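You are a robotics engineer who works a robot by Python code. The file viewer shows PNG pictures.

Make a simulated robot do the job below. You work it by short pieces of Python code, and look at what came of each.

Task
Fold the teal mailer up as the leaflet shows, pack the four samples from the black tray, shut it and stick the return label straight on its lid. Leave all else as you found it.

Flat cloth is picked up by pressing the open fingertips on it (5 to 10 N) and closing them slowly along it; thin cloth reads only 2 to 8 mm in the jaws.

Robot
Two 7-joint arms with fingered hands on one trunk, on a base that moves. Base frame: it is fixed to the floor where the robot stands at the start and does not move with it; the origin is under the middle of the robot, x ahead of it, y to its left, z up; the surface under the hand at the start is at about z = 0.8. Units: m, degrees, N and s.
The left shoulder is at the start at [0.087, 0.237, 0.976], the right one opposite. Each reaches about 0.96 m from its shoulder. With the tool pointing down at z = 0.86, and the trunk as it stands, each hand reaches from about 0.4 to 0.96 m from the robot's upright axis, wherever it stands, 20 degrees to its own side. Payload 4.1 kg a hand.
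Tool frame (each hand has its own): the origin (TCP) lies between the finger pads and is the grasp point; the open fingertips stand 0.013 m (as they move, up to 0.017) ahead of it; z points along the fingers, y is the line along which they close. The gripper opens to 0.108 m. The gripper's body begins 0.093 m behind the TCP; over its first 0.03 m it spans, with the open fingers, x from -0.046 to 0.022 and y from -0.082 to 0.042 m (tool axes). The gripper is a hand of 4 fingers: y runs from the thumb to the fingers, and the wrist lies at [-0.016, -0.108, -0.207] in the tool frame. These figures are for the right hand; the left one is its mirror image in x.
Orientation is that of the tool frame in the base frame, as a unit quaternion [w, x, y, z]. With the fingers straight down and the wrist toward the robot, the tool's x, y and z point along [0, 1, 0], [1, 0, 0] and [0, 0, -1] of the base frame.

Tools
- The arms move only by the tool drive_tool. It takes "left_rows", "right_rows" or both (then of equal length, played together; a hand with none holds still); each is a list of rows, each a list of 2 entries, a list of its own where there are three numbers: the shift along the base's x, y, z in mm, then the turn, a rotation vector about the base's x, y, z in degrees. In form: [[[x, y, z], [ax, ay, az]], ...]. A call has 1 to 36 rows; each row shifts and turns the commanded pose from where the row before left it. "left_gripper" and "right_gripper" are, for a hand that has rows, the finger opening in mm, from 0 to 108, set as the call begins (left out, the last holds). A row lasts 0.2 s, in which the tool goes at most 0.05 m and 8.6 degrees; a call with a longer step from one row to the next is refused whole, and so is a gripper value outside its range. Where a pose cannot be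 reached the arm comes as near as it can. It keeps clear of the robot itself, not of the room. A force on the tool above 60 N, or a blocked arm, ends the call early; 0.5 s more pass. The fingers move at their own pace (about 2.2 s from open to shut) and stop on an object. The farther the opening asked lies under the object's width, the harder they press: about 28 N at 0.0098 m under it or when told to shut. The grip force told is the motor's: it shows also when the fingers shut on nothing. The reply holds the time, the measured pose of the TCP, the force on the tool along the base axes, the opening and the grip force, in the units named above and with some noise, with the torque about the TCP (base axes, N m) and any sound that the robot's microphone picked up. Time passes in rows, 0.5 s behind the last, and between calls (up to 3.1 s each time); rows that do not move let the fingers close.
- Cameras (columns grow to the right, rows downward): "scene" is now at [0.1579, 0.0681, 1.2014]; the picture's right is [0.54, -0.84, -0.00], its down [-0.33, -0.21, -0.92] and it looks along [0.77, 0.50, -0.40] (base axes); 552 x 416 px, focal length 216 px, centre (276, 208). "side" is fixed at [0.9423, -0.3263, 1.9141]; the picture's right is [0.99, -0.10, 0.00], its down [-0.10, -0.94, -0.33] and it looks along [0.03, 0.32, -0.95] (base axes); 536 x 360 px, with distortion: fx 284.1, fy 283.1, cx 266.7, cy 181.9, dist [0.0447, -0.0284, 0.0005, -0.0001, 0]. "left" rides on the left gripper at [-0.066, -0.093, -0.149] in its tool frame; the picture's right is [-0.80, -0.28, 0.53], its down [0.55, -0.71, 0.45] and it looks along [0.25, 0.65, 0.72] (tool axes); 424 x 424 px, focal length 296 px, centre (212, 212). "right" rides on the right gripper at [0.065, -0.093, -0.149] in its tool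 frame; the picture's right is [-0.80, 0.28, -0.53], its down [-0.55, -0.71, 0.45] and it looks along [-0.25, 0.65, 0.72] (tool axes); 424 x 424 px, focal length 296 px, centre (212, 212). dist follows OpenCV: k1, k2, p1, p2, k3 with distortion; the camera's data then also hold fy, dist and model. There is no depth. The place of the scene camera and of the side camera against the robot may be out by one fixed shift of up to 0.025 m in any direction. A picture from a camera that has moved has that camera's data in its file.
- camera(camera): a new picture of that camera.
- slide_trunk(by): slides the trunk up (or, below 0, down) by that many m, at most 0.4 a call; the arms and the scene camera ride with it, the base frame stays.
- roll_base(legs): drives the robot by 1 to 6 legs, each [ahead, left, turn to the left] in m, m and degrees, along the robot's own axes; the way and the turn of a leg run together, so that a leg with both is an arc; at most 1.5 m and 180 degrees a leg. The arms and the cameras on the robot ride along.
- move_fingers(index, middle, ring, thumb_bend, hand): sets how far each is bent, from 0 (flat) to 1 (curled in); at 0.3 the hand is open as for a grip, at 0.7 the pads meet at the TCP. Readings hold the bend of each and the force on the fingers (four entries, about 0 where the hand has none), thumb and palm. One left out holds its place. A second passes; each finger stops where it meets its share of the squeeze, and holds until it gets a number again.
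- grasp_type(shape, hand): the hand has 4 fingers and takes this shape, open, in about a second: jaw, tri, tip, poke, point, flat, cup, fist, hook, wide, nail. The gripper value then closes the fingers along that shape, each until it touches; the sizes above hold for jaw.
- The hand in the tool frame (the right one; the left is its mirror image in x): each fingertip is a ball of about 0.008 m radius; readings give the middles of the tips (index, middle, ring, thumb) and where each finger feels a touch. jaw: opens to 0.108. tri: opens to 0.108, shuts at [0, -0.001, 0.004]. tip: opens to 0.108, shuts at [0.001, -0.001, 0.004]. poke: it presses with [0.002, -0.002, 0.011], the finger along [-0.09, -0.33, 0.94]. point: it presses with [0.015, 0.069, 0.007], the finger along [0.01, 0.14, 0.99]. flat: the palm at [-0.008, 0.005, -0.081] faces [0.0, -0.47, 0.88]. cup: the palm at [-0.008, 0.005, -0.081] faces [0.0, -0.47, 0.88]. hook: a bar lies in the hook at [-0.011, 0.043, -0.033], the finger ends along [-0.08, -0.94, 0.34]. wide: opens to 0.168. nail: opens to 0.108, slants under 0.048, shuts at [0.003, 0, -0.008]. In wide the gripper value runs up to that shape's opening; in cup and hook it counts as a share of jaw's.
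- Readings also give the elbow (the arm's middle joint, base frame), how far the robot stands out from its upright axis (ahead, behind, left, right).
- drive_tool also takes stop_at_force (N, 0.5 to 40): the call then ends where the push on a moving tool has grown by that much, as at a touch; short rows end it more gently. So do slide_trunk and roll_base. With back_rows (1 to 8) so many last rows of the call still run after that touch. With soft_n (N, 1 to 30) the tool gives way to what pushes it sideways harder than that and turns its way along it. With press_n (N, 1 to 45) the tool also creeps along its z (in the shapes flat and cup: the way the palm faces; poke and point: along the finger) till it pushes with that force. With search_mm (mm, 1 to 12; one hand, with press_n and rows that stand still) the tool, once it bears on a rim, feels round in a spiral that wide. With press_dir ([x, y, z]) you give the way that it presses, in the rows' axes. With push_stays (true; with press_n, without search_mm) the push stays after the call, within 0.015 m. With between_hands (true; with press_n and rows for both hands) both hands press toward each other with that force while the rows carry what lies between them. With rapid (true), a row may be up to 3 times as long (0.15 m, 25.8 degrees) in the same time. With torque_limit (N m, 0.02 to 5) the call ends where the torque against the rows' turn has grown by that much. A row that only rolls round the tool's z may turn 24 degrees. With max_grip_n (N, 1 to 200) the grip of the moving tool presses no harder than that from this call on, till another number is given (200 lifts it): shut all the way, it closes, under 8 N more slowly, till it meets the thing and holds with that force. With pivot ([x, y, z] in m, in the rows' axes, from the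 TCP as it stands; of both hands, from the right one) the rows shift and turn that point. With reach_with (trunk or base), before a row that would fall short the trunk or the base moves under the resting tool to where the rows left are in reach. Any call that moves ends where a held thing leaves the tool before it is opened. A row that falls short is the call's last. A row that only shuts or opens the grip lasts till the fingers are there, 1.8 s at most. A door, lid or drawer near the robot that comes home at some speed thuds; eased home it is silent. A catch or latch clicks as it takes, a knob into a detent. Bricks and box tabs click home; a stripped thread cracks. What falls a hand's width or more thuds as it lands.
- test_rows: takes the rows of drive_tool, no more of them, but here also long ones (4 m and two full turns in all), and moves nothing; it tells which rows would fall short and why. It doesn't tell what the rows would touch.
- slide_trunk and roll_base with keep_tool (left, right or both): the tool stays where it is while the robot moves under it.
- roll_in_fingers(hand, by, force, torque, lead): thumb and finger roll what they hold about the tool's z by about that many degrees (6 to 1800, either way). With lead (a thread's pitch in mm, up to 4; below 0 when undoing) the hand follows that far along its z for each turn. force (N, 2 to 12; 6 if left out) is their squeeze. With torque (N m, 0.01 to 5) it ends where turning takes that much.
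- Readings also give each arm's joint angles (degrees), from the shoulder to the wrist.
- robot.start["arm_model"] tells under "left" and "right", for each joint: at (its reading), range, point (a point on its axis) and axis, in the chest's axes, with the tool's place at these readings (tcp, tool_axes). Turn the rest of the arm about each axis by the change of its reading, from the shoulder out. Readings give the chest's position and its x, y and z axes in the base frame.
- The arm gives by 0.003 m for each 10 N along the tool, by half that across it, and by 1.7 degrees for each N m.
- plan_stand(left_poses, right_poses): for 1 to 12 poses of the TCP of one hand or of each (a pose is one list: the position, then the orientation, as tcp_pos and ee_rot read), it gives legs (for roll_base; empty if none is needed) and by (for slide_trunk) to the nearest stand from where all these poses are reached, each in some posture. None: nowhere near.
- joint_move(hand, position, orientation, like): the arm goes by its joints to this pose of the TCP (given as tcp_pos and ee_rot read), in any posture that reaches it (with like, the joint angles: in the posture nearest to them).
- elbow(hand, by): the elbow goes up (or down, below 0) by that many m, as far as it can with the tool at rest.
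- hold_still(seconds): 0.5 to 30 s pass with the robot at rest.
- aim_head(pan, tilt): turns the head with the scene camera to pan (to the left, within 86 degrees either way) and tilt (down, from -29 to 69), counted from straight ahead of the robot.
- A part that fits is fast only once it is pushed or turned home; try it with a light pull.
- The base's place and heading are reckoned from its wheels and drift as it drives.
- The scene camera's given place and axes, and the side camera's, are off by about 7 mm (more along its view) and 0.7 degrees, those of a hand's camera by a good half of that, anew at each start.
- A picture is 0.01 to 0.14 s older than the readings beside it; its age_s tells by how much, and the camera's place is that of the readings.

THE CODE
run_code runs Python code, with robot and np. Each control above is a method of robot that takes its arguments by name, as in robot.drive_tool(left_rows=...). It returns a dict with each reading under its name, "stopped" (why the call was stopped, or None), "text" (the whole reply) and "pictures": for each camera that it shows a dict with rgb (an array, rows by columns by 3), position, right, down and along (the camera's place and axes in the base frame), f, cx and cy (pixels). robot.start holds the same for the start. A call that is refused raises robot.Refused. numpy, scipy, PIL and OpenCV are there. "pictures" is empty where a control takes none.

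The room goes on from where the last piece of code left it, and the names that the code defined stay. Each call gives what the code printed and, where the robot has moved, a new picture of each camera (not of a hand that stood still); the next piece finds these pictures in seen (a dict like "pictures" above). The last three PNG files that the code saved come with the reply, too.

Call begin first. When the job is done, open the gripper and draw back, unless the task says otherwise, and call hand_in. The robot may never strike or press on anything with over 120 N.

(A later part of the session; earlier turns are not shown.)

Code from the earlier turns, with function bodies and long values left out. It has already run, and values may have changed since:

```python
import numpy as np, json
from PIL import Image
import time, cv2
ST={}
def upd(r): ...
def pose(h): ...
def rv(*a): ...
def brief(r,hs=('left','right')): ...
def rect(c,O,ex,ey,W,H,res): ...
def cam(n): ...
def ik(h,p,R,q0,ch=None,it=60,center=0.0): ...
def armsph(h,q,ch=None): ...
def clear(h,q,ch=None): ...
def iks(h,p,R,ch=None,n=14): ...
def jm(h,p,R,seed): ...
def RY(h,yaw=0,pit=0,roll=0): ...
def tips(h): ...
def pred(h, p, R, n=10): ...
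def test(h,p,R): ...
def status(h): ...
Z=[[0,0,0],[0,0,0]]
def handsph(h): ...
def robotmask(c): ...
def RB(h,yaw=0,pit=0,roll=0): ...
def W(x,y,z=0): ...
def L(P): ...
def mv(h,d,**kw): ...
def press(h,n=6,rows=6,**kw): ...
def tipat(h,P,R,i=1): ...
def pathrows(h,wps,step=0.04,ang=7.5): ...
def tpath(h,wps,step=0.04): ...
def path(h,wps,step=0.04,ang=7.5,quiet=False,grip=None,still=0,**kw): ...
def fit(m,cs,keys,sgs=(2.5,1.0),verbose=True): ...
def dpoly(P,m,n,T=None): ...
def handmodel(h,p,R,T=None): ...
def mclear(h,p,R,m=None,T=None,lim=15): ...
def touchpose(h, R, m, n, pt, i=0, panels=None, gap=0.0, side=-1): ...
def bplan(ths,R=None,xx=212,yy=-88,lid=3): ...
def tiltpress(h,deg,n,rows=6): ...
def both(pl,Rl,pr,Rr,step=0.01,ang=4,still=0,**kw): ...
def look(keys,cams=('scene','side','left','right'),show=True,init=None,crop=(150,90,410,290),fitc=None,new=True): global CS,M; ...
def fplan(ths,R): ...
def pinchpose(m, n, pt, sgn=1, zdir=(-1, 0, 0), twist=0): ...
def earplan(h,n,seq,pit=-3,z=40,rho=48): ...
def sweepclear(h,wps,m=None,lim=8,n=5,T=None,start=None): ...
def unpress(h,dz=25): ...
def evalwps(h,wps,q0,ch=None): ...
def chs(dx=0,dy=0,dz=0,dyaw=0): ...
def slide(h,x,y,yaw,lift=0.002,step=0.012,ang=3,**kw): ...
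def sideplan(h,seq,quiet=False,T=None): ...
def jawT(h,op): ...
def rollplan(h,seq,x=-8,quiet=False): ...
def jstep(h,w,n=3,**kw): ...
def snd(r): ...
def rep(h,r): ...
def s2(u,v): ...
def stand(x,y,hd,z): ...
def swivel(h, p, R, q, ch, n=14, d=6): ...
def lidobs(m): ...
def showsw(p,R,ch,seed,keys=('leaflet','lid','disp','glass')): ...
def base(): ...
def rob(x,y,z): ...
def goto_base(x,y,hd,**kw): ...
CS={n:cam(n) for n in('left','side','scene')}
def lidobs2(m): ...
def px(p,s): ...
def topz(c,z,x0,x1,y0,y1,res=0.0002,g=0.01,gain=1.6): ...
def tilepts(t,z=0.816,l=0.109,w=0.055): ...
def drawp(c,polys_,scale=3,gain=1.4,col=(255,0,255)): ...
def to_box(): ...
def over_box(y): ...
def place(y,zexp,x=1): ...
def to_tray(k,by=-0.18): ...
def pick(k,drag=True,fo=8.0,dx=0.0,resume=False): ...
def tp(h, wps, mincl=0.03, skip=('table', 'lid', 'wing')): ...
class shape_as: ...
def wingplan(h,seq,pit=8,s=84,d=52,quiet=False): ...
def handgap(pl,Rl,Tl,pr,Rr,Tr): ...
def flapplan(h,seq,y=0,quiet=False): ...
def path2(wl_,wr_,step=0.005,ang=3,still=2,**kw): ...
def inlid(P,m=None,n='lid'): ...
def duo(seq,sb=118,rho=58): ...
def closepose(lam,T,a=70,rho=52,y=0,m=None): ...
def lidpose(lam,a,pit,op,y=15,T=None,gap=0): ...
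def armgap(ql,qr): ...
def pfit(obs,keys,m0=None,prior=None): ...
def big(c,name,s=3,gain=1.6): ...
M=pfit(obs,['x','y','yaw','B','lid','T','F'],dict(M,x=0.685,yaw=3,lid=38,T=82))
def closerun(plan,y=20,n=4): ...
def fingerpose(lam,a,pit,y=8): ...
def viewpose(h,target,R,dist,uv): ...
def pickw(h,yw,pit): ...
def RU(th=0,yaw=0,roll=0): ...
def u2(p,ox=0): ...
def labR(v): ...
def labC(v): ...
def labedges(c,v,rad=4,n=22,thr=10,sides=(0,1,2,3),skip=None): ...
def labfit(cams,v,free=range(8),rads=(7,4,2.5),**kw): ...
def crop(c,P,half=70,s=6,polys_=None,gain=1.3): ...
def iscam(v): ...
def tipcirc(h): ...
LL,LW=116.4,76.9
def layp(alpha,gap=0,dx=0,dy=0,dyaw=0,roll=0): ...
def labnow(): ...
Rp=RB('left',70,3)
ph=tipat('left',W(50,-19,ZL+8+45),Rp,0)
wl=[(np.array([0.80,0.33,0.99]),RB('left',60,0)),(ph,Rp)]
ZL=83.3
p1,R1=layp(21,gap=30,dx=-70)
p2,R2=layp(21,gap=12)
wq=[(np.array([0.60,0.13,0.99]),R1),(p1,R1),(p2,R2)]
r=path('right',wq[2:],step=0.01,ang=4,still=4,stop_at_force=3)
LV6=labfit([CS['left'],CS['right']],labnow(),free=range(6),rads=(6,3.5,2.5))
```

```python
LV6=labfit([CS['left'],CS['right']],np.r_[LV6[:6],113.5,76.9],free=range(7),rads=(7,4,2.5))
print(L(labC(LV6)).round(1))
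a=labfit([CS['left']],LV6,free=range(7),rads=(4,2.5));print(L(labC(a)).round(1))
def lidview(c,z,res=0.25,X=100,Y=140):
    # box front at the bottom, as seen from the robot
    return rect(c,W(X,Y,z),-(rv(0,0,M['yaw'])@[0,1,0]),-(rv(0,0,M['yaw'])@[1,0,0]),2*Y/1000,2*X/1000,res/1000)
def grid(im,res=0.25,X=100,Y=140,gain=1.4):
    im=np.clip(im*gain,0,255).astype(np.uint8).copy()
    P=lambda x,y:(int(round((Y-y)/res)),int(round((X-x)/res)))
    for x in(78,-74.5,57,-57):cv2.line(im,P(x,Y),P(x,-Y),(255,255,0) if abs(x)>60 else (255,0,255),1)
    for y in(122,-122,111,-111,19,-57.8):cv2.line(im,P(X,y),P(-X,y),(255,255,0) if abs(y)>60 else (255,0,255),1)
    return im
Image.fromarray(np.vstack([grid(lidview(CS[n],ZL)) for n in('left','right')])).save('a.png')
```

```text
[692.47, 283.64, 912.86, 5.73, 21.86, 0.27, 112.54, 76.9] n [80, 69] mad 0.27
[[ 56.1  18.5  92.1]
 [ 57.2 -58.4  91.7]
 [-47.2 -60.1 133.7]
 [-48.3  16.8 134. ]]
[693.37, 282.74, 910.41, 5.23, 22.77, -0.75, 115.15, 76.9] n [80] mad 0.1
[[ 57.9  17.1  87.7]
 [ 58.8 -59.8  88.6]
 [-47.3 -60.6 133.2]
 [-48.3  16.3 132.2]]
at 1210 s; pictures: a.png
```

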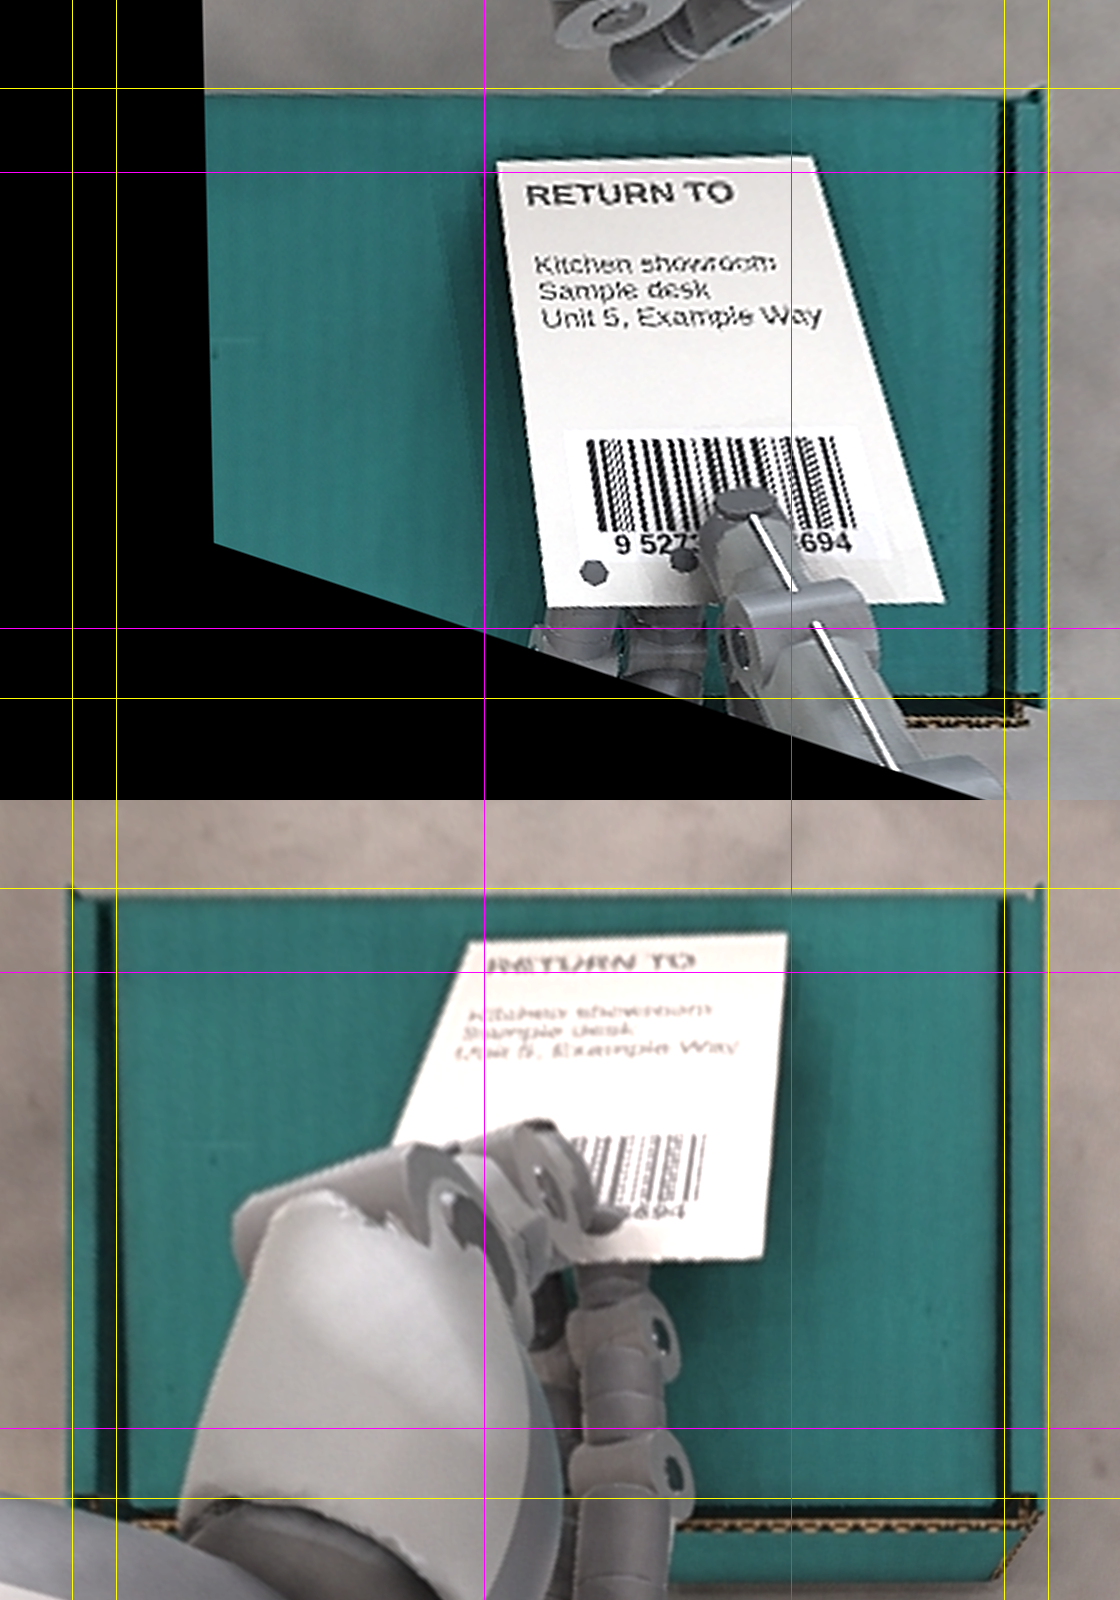

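```python
import inspect
print(M, ZL, LL)
print(pose('right')); print(pose('left'))
print(tips('right')); print(tips('left'))
print(labnow())
print(LV6)
```

```text
{'x': 0.6863, 'y': 0.304, 'yaw': 4.8, 'z': 0.8018, 'pitch': 0, 'roll': 0, 'F': 87, 'B': np.float64(89.94839145452156), 'lid': 91, 'wR': 90.5, 'T': 90, 'eBR': 90, 'eFR': 90, 'eBL': 90, 'eFL': 90, 'sL': 90, 'tL': 90, 'iL': 90, 'sR': 90, 'tR': 90, 'iR': 90, 'wL': 91} 83.3 116.4
(array([0.645 , 0.2805, 0.9301]), array([[ 0.1148, -0.3845,  0.916 ],
       [-0.9922, -0.0898,  0.0866],
       [ 0.049 , -0.9187, -0.3918]]))
(array([0.7406, 0.3108, 0.9501]), array([[ 0.9108,  0.4119, -0.029 ],
       [ 0.4128, -0.9095,  0.049 ],
       [-0.0062, -0.0566, -0.9984]]))
[[0.6482 0.2716 0.9252]
 [0.6441 0.2895 0.9248]
 [0.6408 0.307  0.9256]
 [0.6518 0.2803 0.9366]]
[[0.7379 0.3098 0.9466]
 [0.7484 0.3169 1.0004]
 [0.7636 0.326  1.0096]
 [0.7349 0.3095 0.994 ]]
[690.9001 284.0318 915.8104   4.8411  20.997    0.0445 116.4     76.9   ]
[692.4712 283.6447 912.8646   5.729   21.8636   0.2671 112.5431  76.9   ]
at 1210 s; pictures: none, as the robot has not moved
```

```python
p,R=layp(21,gap=10,dyaw=-1.2)
print(p, pose('right')[0])
r=path('right',[(p,R)],step=0.004,ang=1,still=3)
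cl=cam('left');cr=cam('right');cs=cam('scene');cd=cam('side')
v=LV6.copy();v[3]-=1.2;v[2]-=2
LV7=labfit([cl,cr,cs],v,free=range(7))
print([ (L(c)).round(1) for c in labC(LV7)])
from PIL import Image
Image.fromarray(grid(lidview(cl,ZL+6))).save('a.png')
Image.fromarray(grid(lidview(cl,ZL))).save('b.png')
Image.fromarray(grid(lidview(cr,ZL+6))).save('c.png')
```

```text
[0.6457 0.2836 0.9287] [0.645  0.2805 0.9301]
right p [0.6455 0.2834 0.9272] F [-0.1, -0.7, 0.2] op 0.0 gf 10.4 ff [5.4, 1.0, 1.3, 0.0, 7.6, 0.1]
  TXT: right joints allow a turn about the tool's z of: [140.0, -130.0]
  err mm [-0.2 -0.2 -1.5] deg [-0.1  0.3 -0.2] meanF [0.07, -0.01, 0.07] touch [[0.0093, -0.0004, 0.0043], [-0.0108, -0.0018, 0.0037], [-0.0267, -0.002, 0.0003], [0.0003, -0.0015, 0.0034]]
[691.62, 285.08, 912.42, 3.5, 21.95, -0.76, 111.97, 76.9] n [81, 71, 22] mad 0.52
[array([56.3, 18. , 91. ]), array([ 55. , -58.9,  92. ]), array([-48.9, -56.6, 133.8]), array([-47.5,  20.3, 132.9])]
at 1212 s; pictures: scene, side, a.png, b.png, c.png
```

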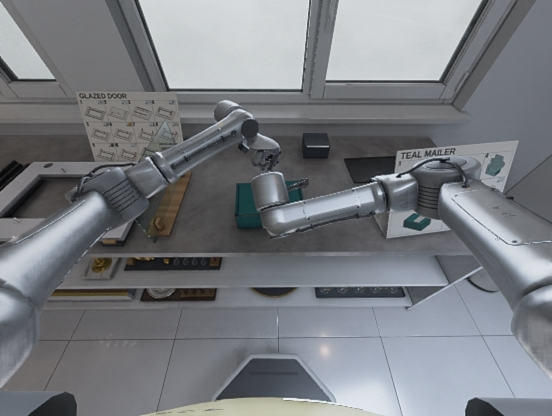

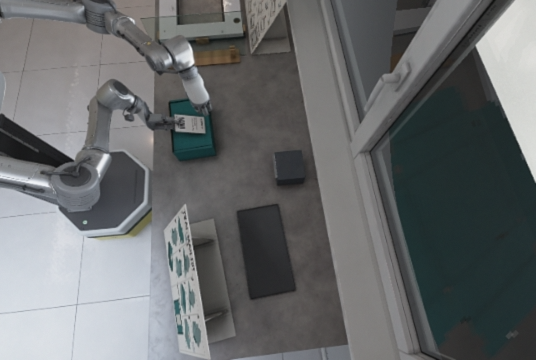

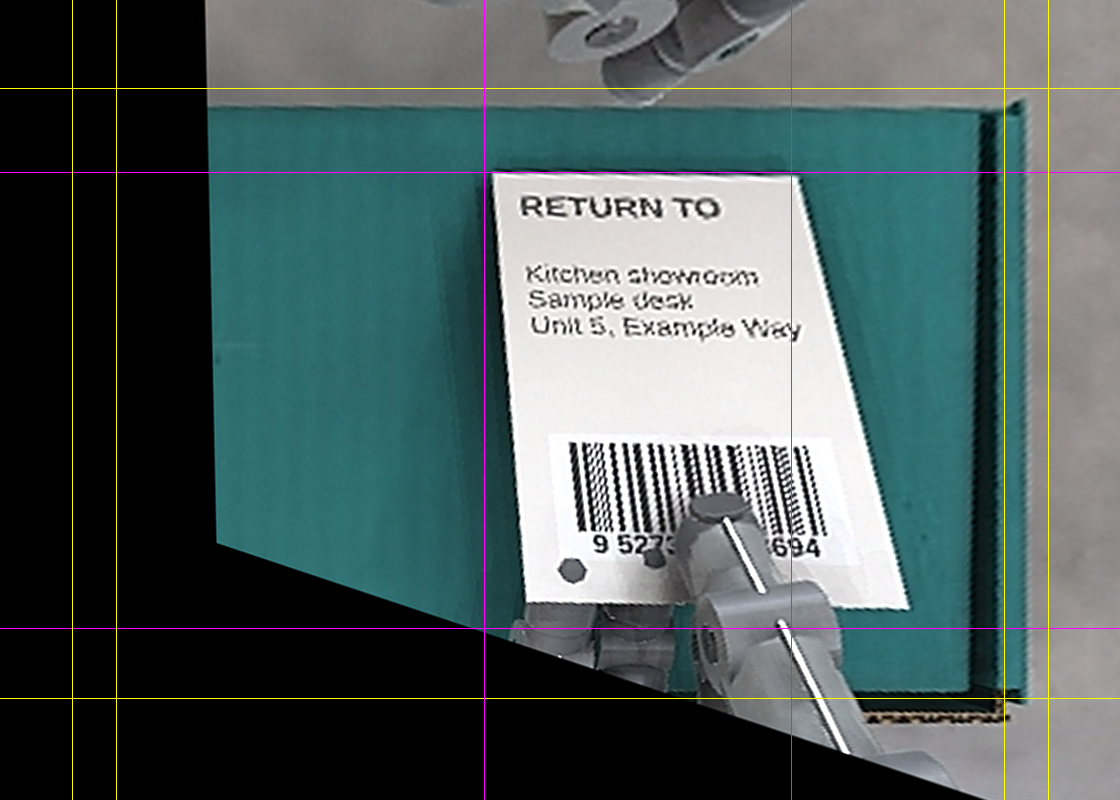

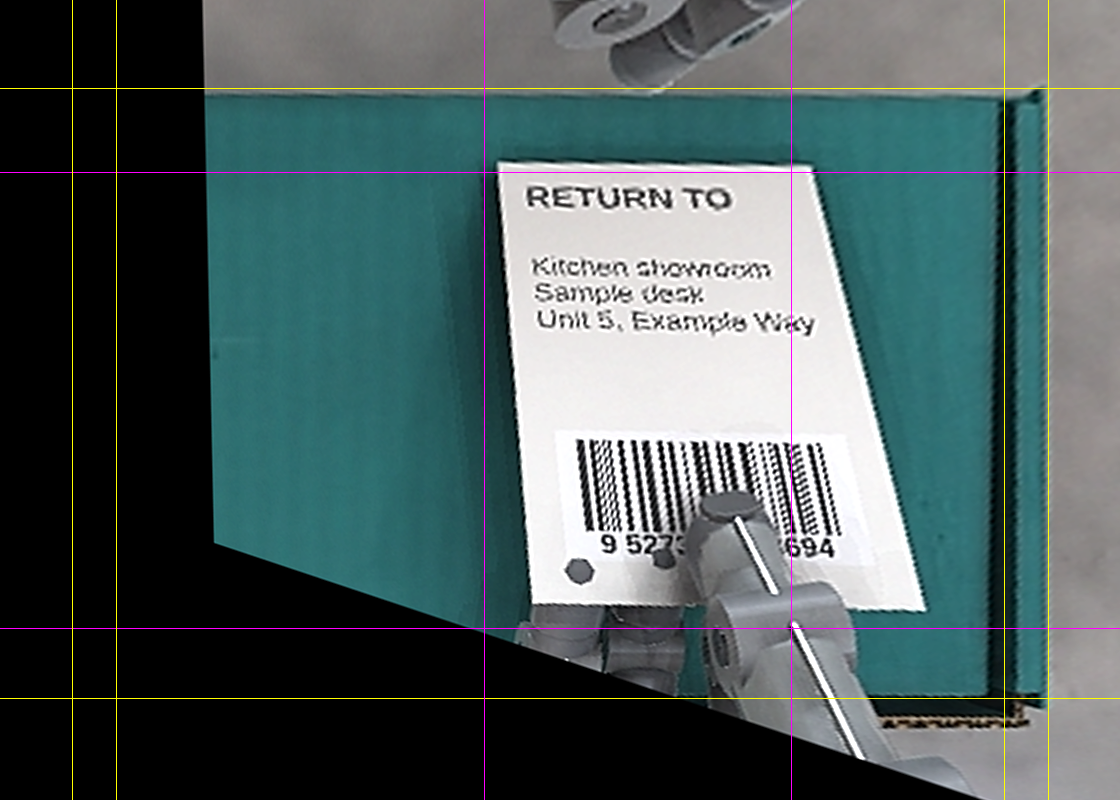

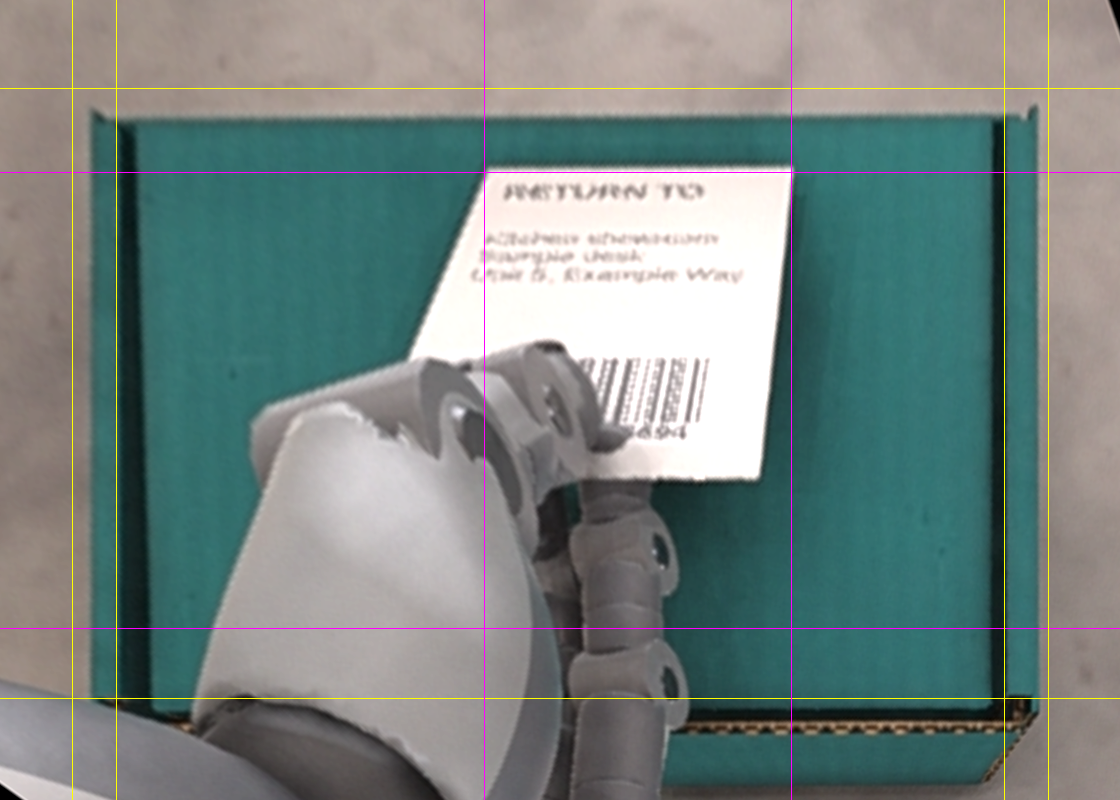

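```python
for g in [8,6.5,5,4,3]:
    p,R=layp(21,gap=g,dyaw=-1.0)
    r=path('right',[(p,R)],step=0.002,ang=1,still=4,quiet=True)
    print(g,pose('right')[0].round(4),r.get('right_mean force'),r['right_finger forces'])
    if r.get('right_mean force')[2]>0.5: break
cl=cam('left');cr=cam('right');cs=cam('scene');cd=cam('side')
v=LV7.copy();v[2]-=(10-g)
LV8=labfit([cl,cr,cs],v,free=range(7))
print([ (L(c)).round(1) for c in labC(LV8)])
Image.fromarray(grid(lidview(cl,ZL))).save('b.png')
Image.fromarray(grid(lidview(cr,ZL))).save('c.png')
```

```text
8 [0.6457 0.2834 0.9267] [0.21, 0.16, 0.2] [5.4, 1.0, 1.1, 0.0, 7.7, 0.0]
6.5 [0.646  0.2828 0.927 ] [-0.16, -0.16, -0.07] [5.3, 0.8, 1.2, 0.0, 7.3, 0.0]
5 [0.6457 0.2839 0.9228] [0.12, 0.0, 0.02] [5.4, 0.9, 1.1, 0.0, 7.3, 0.1]
4 [0.6445 0.282  0.9238] [-0.02, 0.16, 0.12] [6.0, 0.6, 1.0, 0.0, 7.7, 0.0]
3 [0.6469 0.2843 0.923 ] [0.21, -0.35, -0.09] [5.8, 0.6, 1.2, 0.0, 7.7, 0.0]
[693.1, 285.78, 907.15, 4.25, 20.25, -0.14, 111.92, 76.9] n [81, 50, 22] mad 0.33
[array([58.1, 19.2, 87.7]), array([ 57.4, -57.7,  87.9]), array([-47.6, -56.7, 126.6]), array([-46.9,  20.2, 126.4])]
at 1219 s; pictures: scene, right, side, b.png, c.png
```

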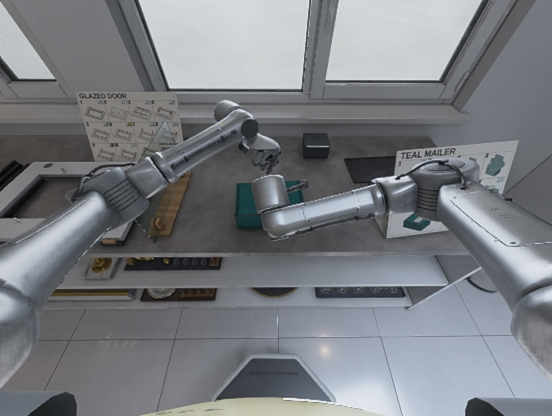

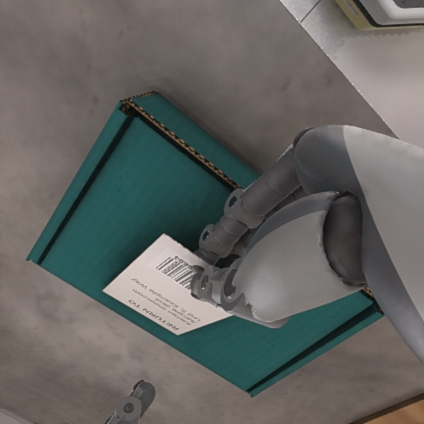

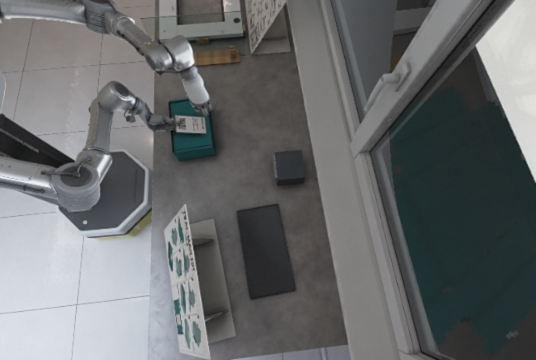

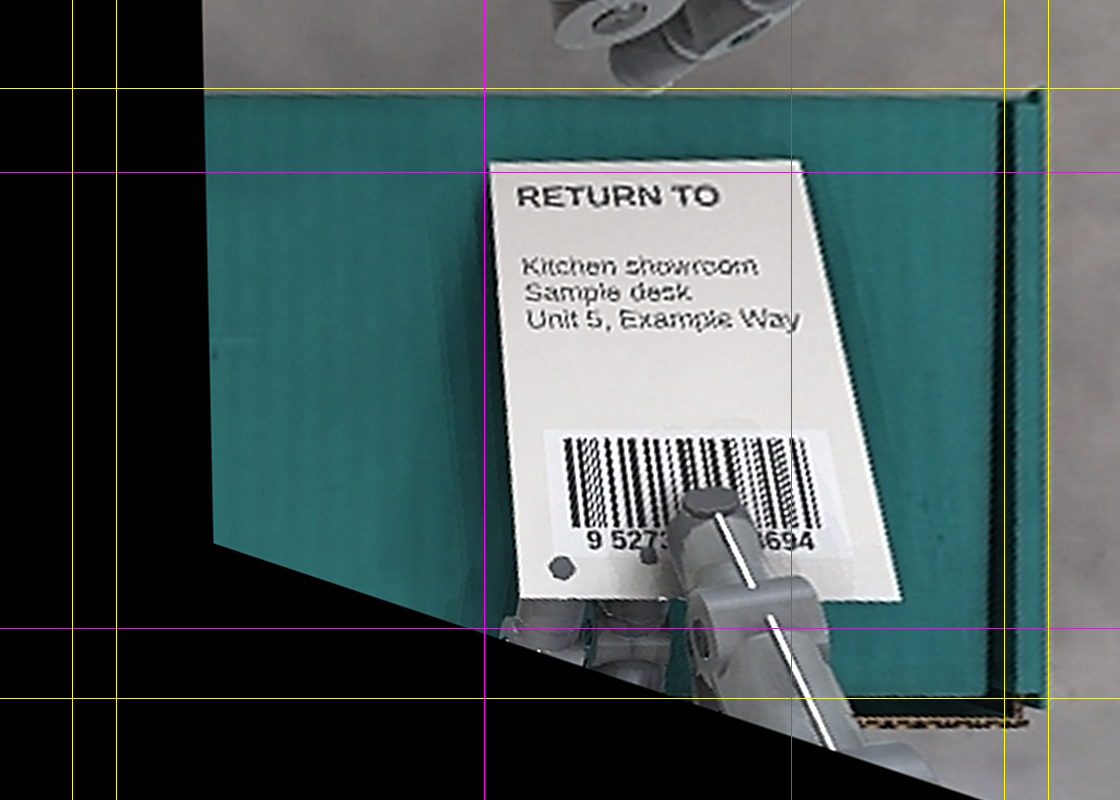

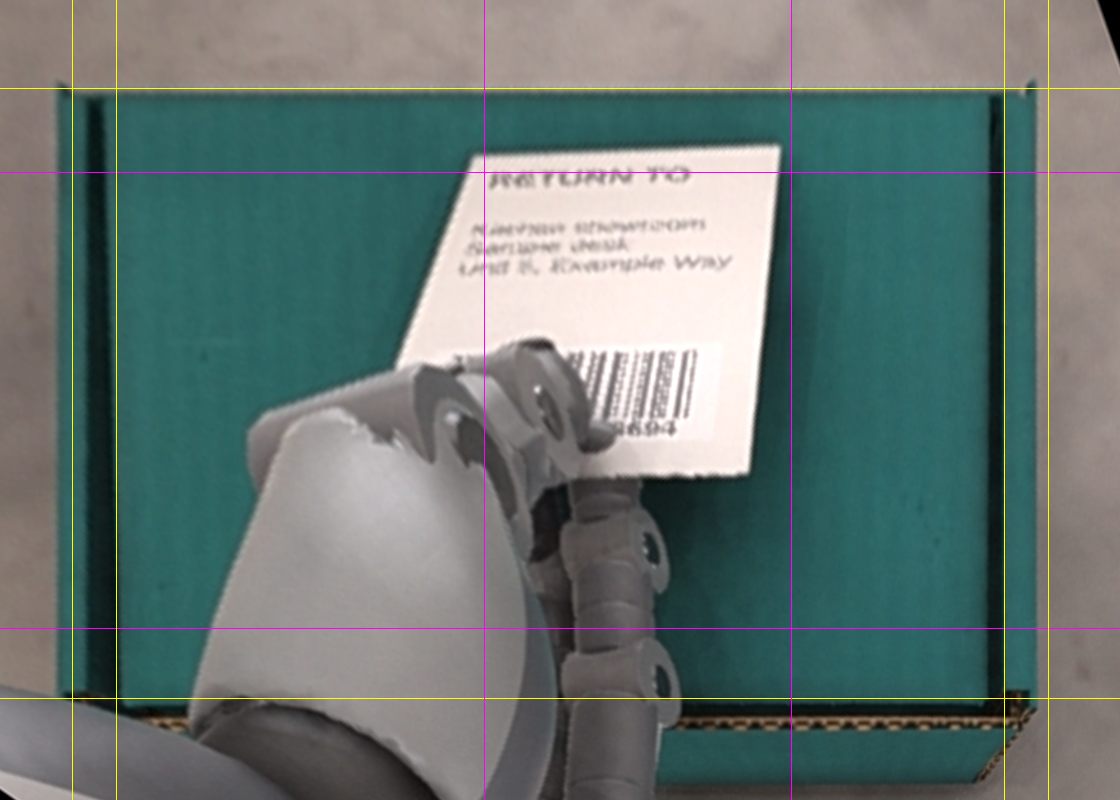

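```python
p,R=pose('right')
piv=(labC(LV8)[0]-p).tolist()
w=(rv(0,0,M['yaw'])@np.array([0.7,0,-0.7])).tolist()
r=upd(robot.drive_tool(right_rows=[[[0,0,0],w]]+[Z]*4,pivot=piv));brief(r,('right',))
cl=cam('left');cr=cam('right');cs=cam('scene');cd=cam('side')
LV9=labfit([cl,cr,cs],LV8,free=range(7))
print([ (L(c)).round(1) for c in labC(LV9)])
Image.fromarray(grid(lidview(cl,ZL))).save('b.png')
Image.fromarray(grid(lidview(cr,ZL))).save('c.png')
```

```text
right p [0.6478 0.2849 0.9205] F [-0.3, 0.9, 0.6] op 0.0 gf 10.1 ff [5.5, 0.7, 1.0, 0.0, 7.3, 0.1]
  TXT: right joints allow a turn about the tool's z of: [140.0, -130.0]
[693.92, 286.23, 905.6, 4.58, 20.48, 0.81, 112.57, 76.9] n [80, 56, 10] mad 0.27
[array([59.2, 19.9, 86.4]), array([ 58.5, -57. ,  85.4]), array([-47. , -56.6, 124.8]), array([-46.3,  20.3, 125.8])]
at 1221 s; pictures: scene, side, b.png, c.png
```

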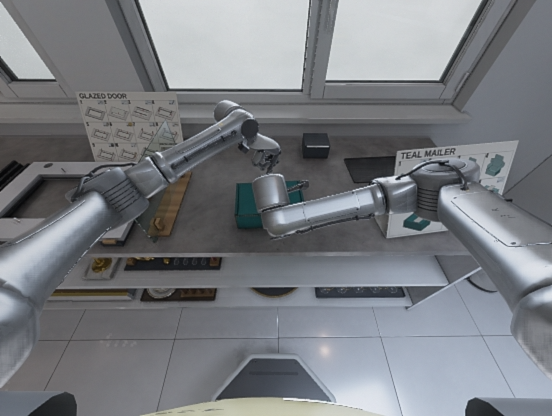

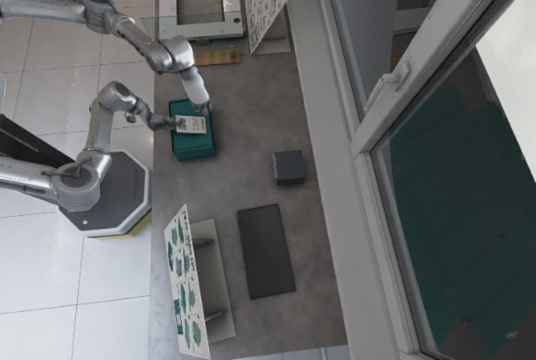

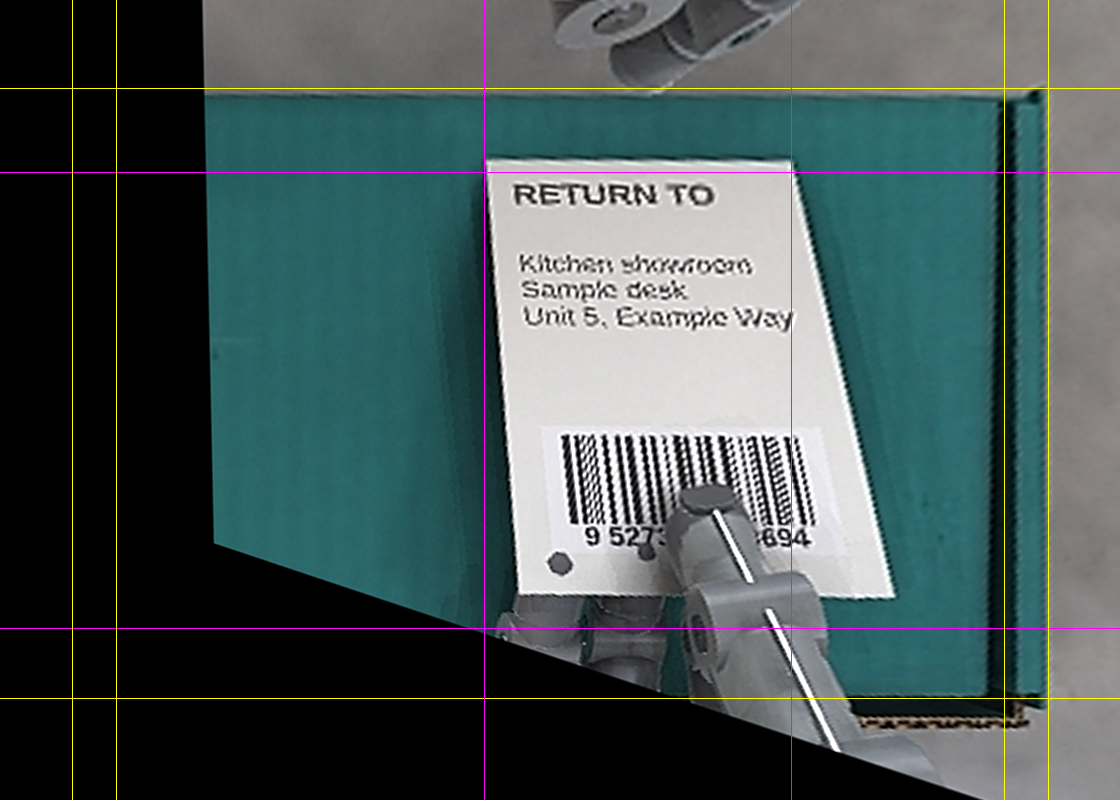

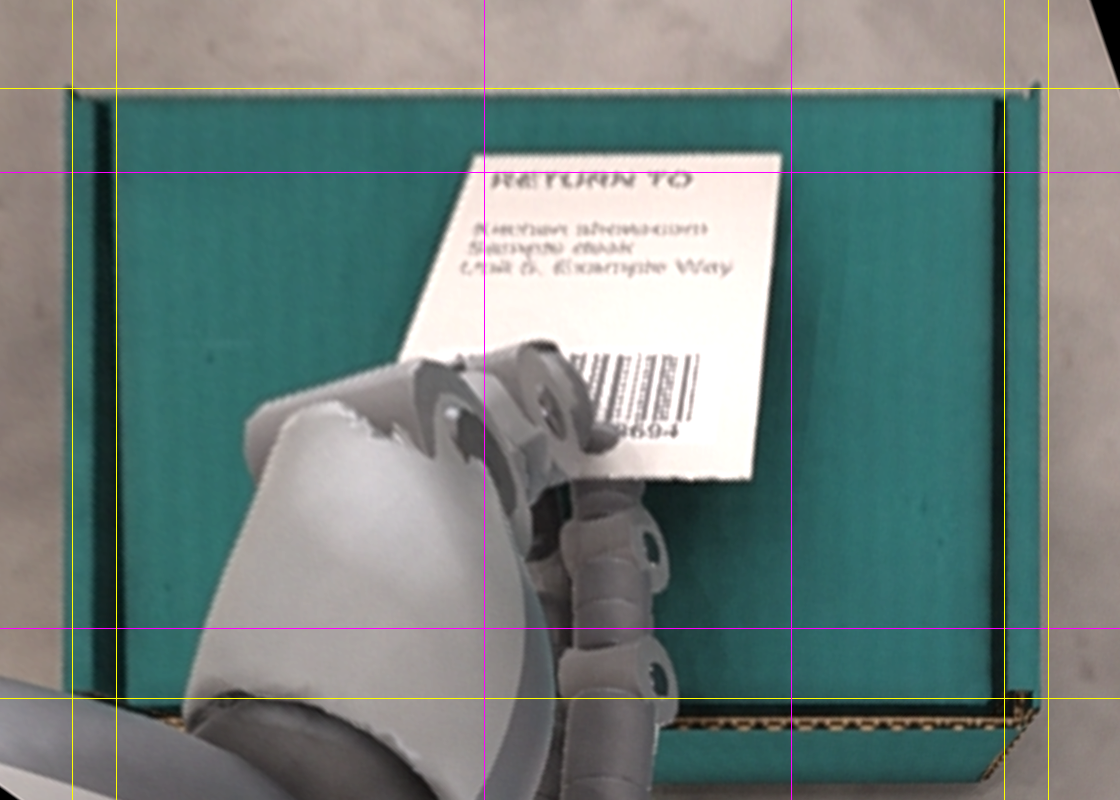

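```python
pl=tipat('left',W(52,-18.5,108),Rp,0)
ql,e=ik('left',pl,Rp,np.array(ST['left_joint angles']));print(e,armgap(ql,np.array(ST['right_joint angles'])))
pl2=tipat('left',W(52,-18.5,90),Rp,0)
ql2,e=ik('left',pl2,Rp,ql);print(e,armgap(ql2,np.array(ST['right_joint angles'])),clear('left',ql2))
print(tp('left',[(pl,Rp),(pl2,Rp)]))
```

```text
4.2857992933031626e-05 0.068
6.949875560927497e-06 0.067 {'glass': 0.105, 'rack': 0.266, 'leaflet': 0.348, 'leaflet2': 0.432, 'window': 0.374, 'table': 0.154, 'disp': 0.241, 'lid': 0.069, 'boxR': 0.104}
left pred q [ 57.  21. -51.  71.  66. -61. -18.] err 0.0 margin 44 {'glass': 0.104, 'lid': 0.069, 'boxR': 0.104}
    every row is in reach
True
at 1221 s; pictures: scene, side
```

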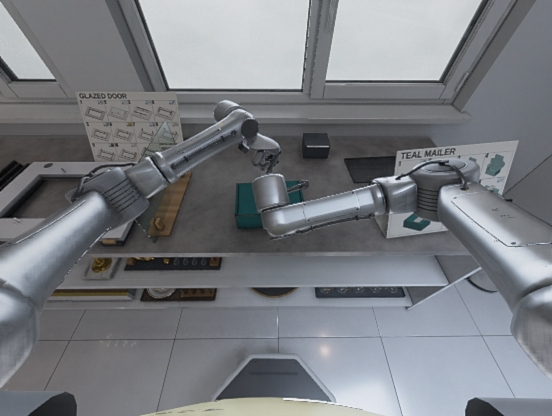

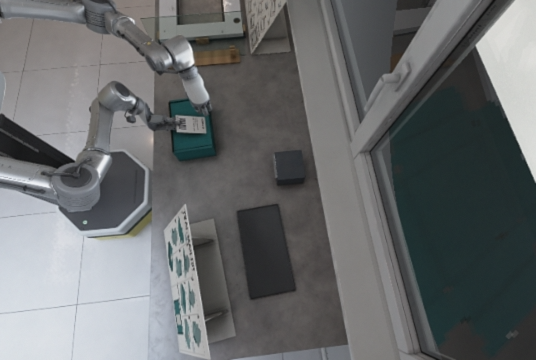

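```python
r=path('left',[(tipat('left',W(52,-18.5,125),Rp,0),Rp),(tipat('left',W(52,-18.5,106),Rp,0),Rp)],step=0.01,still=4)
print(L(tips('left')[0]), pose('right')[0])
cl=cam('left');cr=cam('right')
Image.fromarray(grid(lidview(cl,ZL))).save('b.png')
Image.fromarray(grid(lidview(cr,ZL))).save('c.png')
```

```text
left p [0.7455 0.2895 0.9077] F [-0.7, 0.1, 0.6] op 0.0 gf 0.0 ff [0.1, 0.0, 0.0, 0.0, 0.0, 0.0]
  TXT: left joints allow a turn about the tool's z of: [40.0, -40.0]
  err mm [ 3.1 -1.5 -1.8] deg [ 0.1 -0.1  0.3] meanF [0.13, -0.01, -0.08] touch None
[ 54.9977 -20.2265 104.2006] [0.6478 0.2847 0.9204]
at 1224 s; pictures: scene, left, side, b.png, c.png
```

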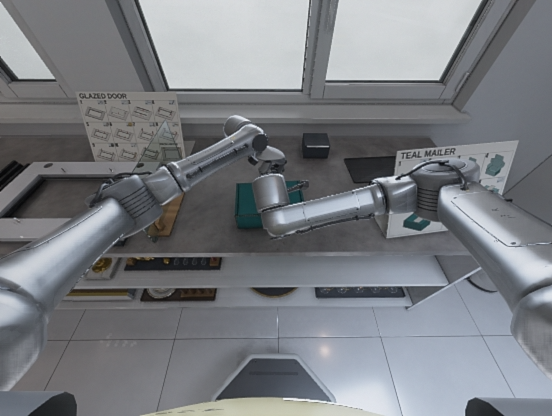

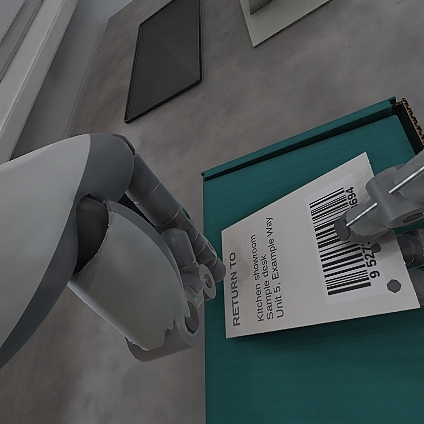

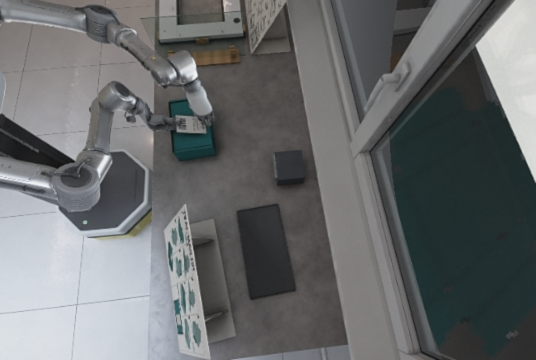

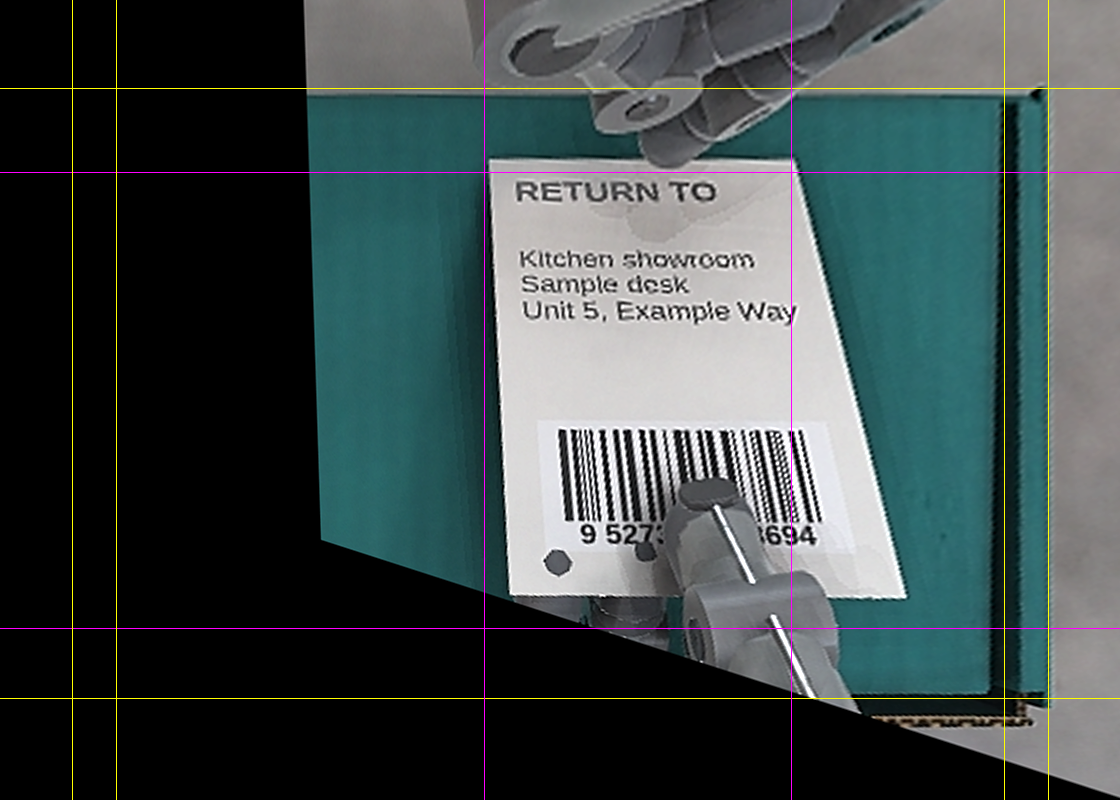

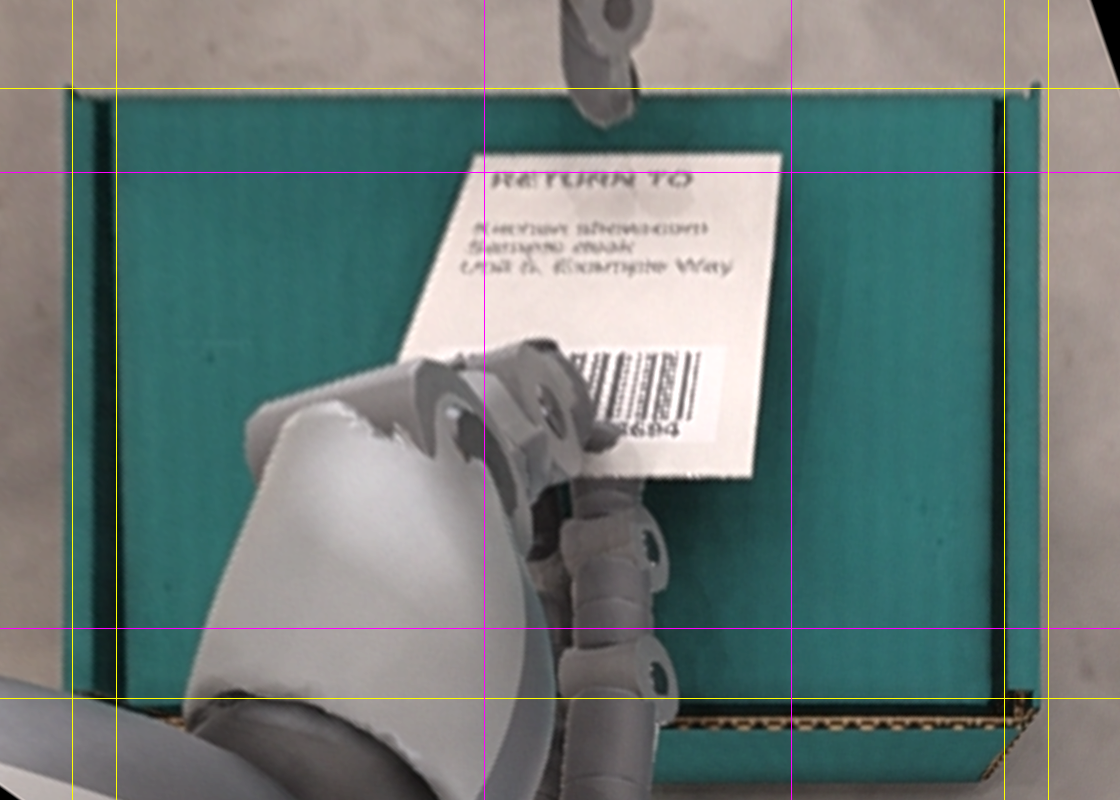

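```python
r=upd(robot.drive_tool(left_rows=[[[-2,0.5,-3],[0,0,0]],[[0,0,-2],[0,0,0]]]+[Z]*3))
print(L(tips('left')[0]).round(1),r['left_finger forces'],r.get('left_mean force'))
for k in range(10):
    r=upd(robot.drive_tool(left_rows=[[[0,0,-1],[0,0,0]]]+[Z]*3))
    print(L(tips('left')[0]).round(1),r['left_finger forces'],r.get('left_mean force'),r['right_finger forces'],r['stopped'])
    if r['left_finger forces'][0]>1.5: break
cl=cam('left');cr=cam('right')
Image.fromarray(grid(lidview(cl,ZL))).save('b.png')
Image.fromarray(grid(lidview(cr,ZL))).save('c.png')
```

```text
[ 52.4 -18.4 100.1] [0.0, 0.0, 0.0, 0.1, 0.0, 0.0] [-0.28, 0.13, -0.09]
[ 52.7 -19.3  98.6] [0.0, 0.0, 0.0, 0.1, 0.0, 0.0] [0.14, -0.19, 0.24] [5.5, 0.8, 1.2, 0.0, 7.6, 0.1] None
[ 52.7 -19.3  98.7] [0.0, 0.0, 0.1, 0.0, 0.0, 0.0] [0.27, -0.01, 0.08] [5.3, 0.7, 1.1, 0.1, 7.2, 0.0] None
[ 52.5 -19.2  97.1] [0.0, 0.1, 0.0, 0.0, 0.0, 0.0] [-0.09, -0.01, -0.02] [5.4, 0.8, 1.1, 0.1, 7.3, 0.1] None
[ 52.4 -20.3  96.7] [0.1, 0.0, 0.0, 0.0, 0.0, 0.0] [0.02, 0.12, -0.19] [5.8, 0.6, 1.3, 0.0, 7.7, 0.0] None
[ 53.7 -19.6  96.9] [1.6, 0.1, 0.1, 0.0, 0.0, 0.0] [0.14, -0.09, 0.89] [6.0, 0.6, 1.2, 0.1, 7.6, 0.0] None
at 1232 s; pictures: scene, left, side, b.png, c.png
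```

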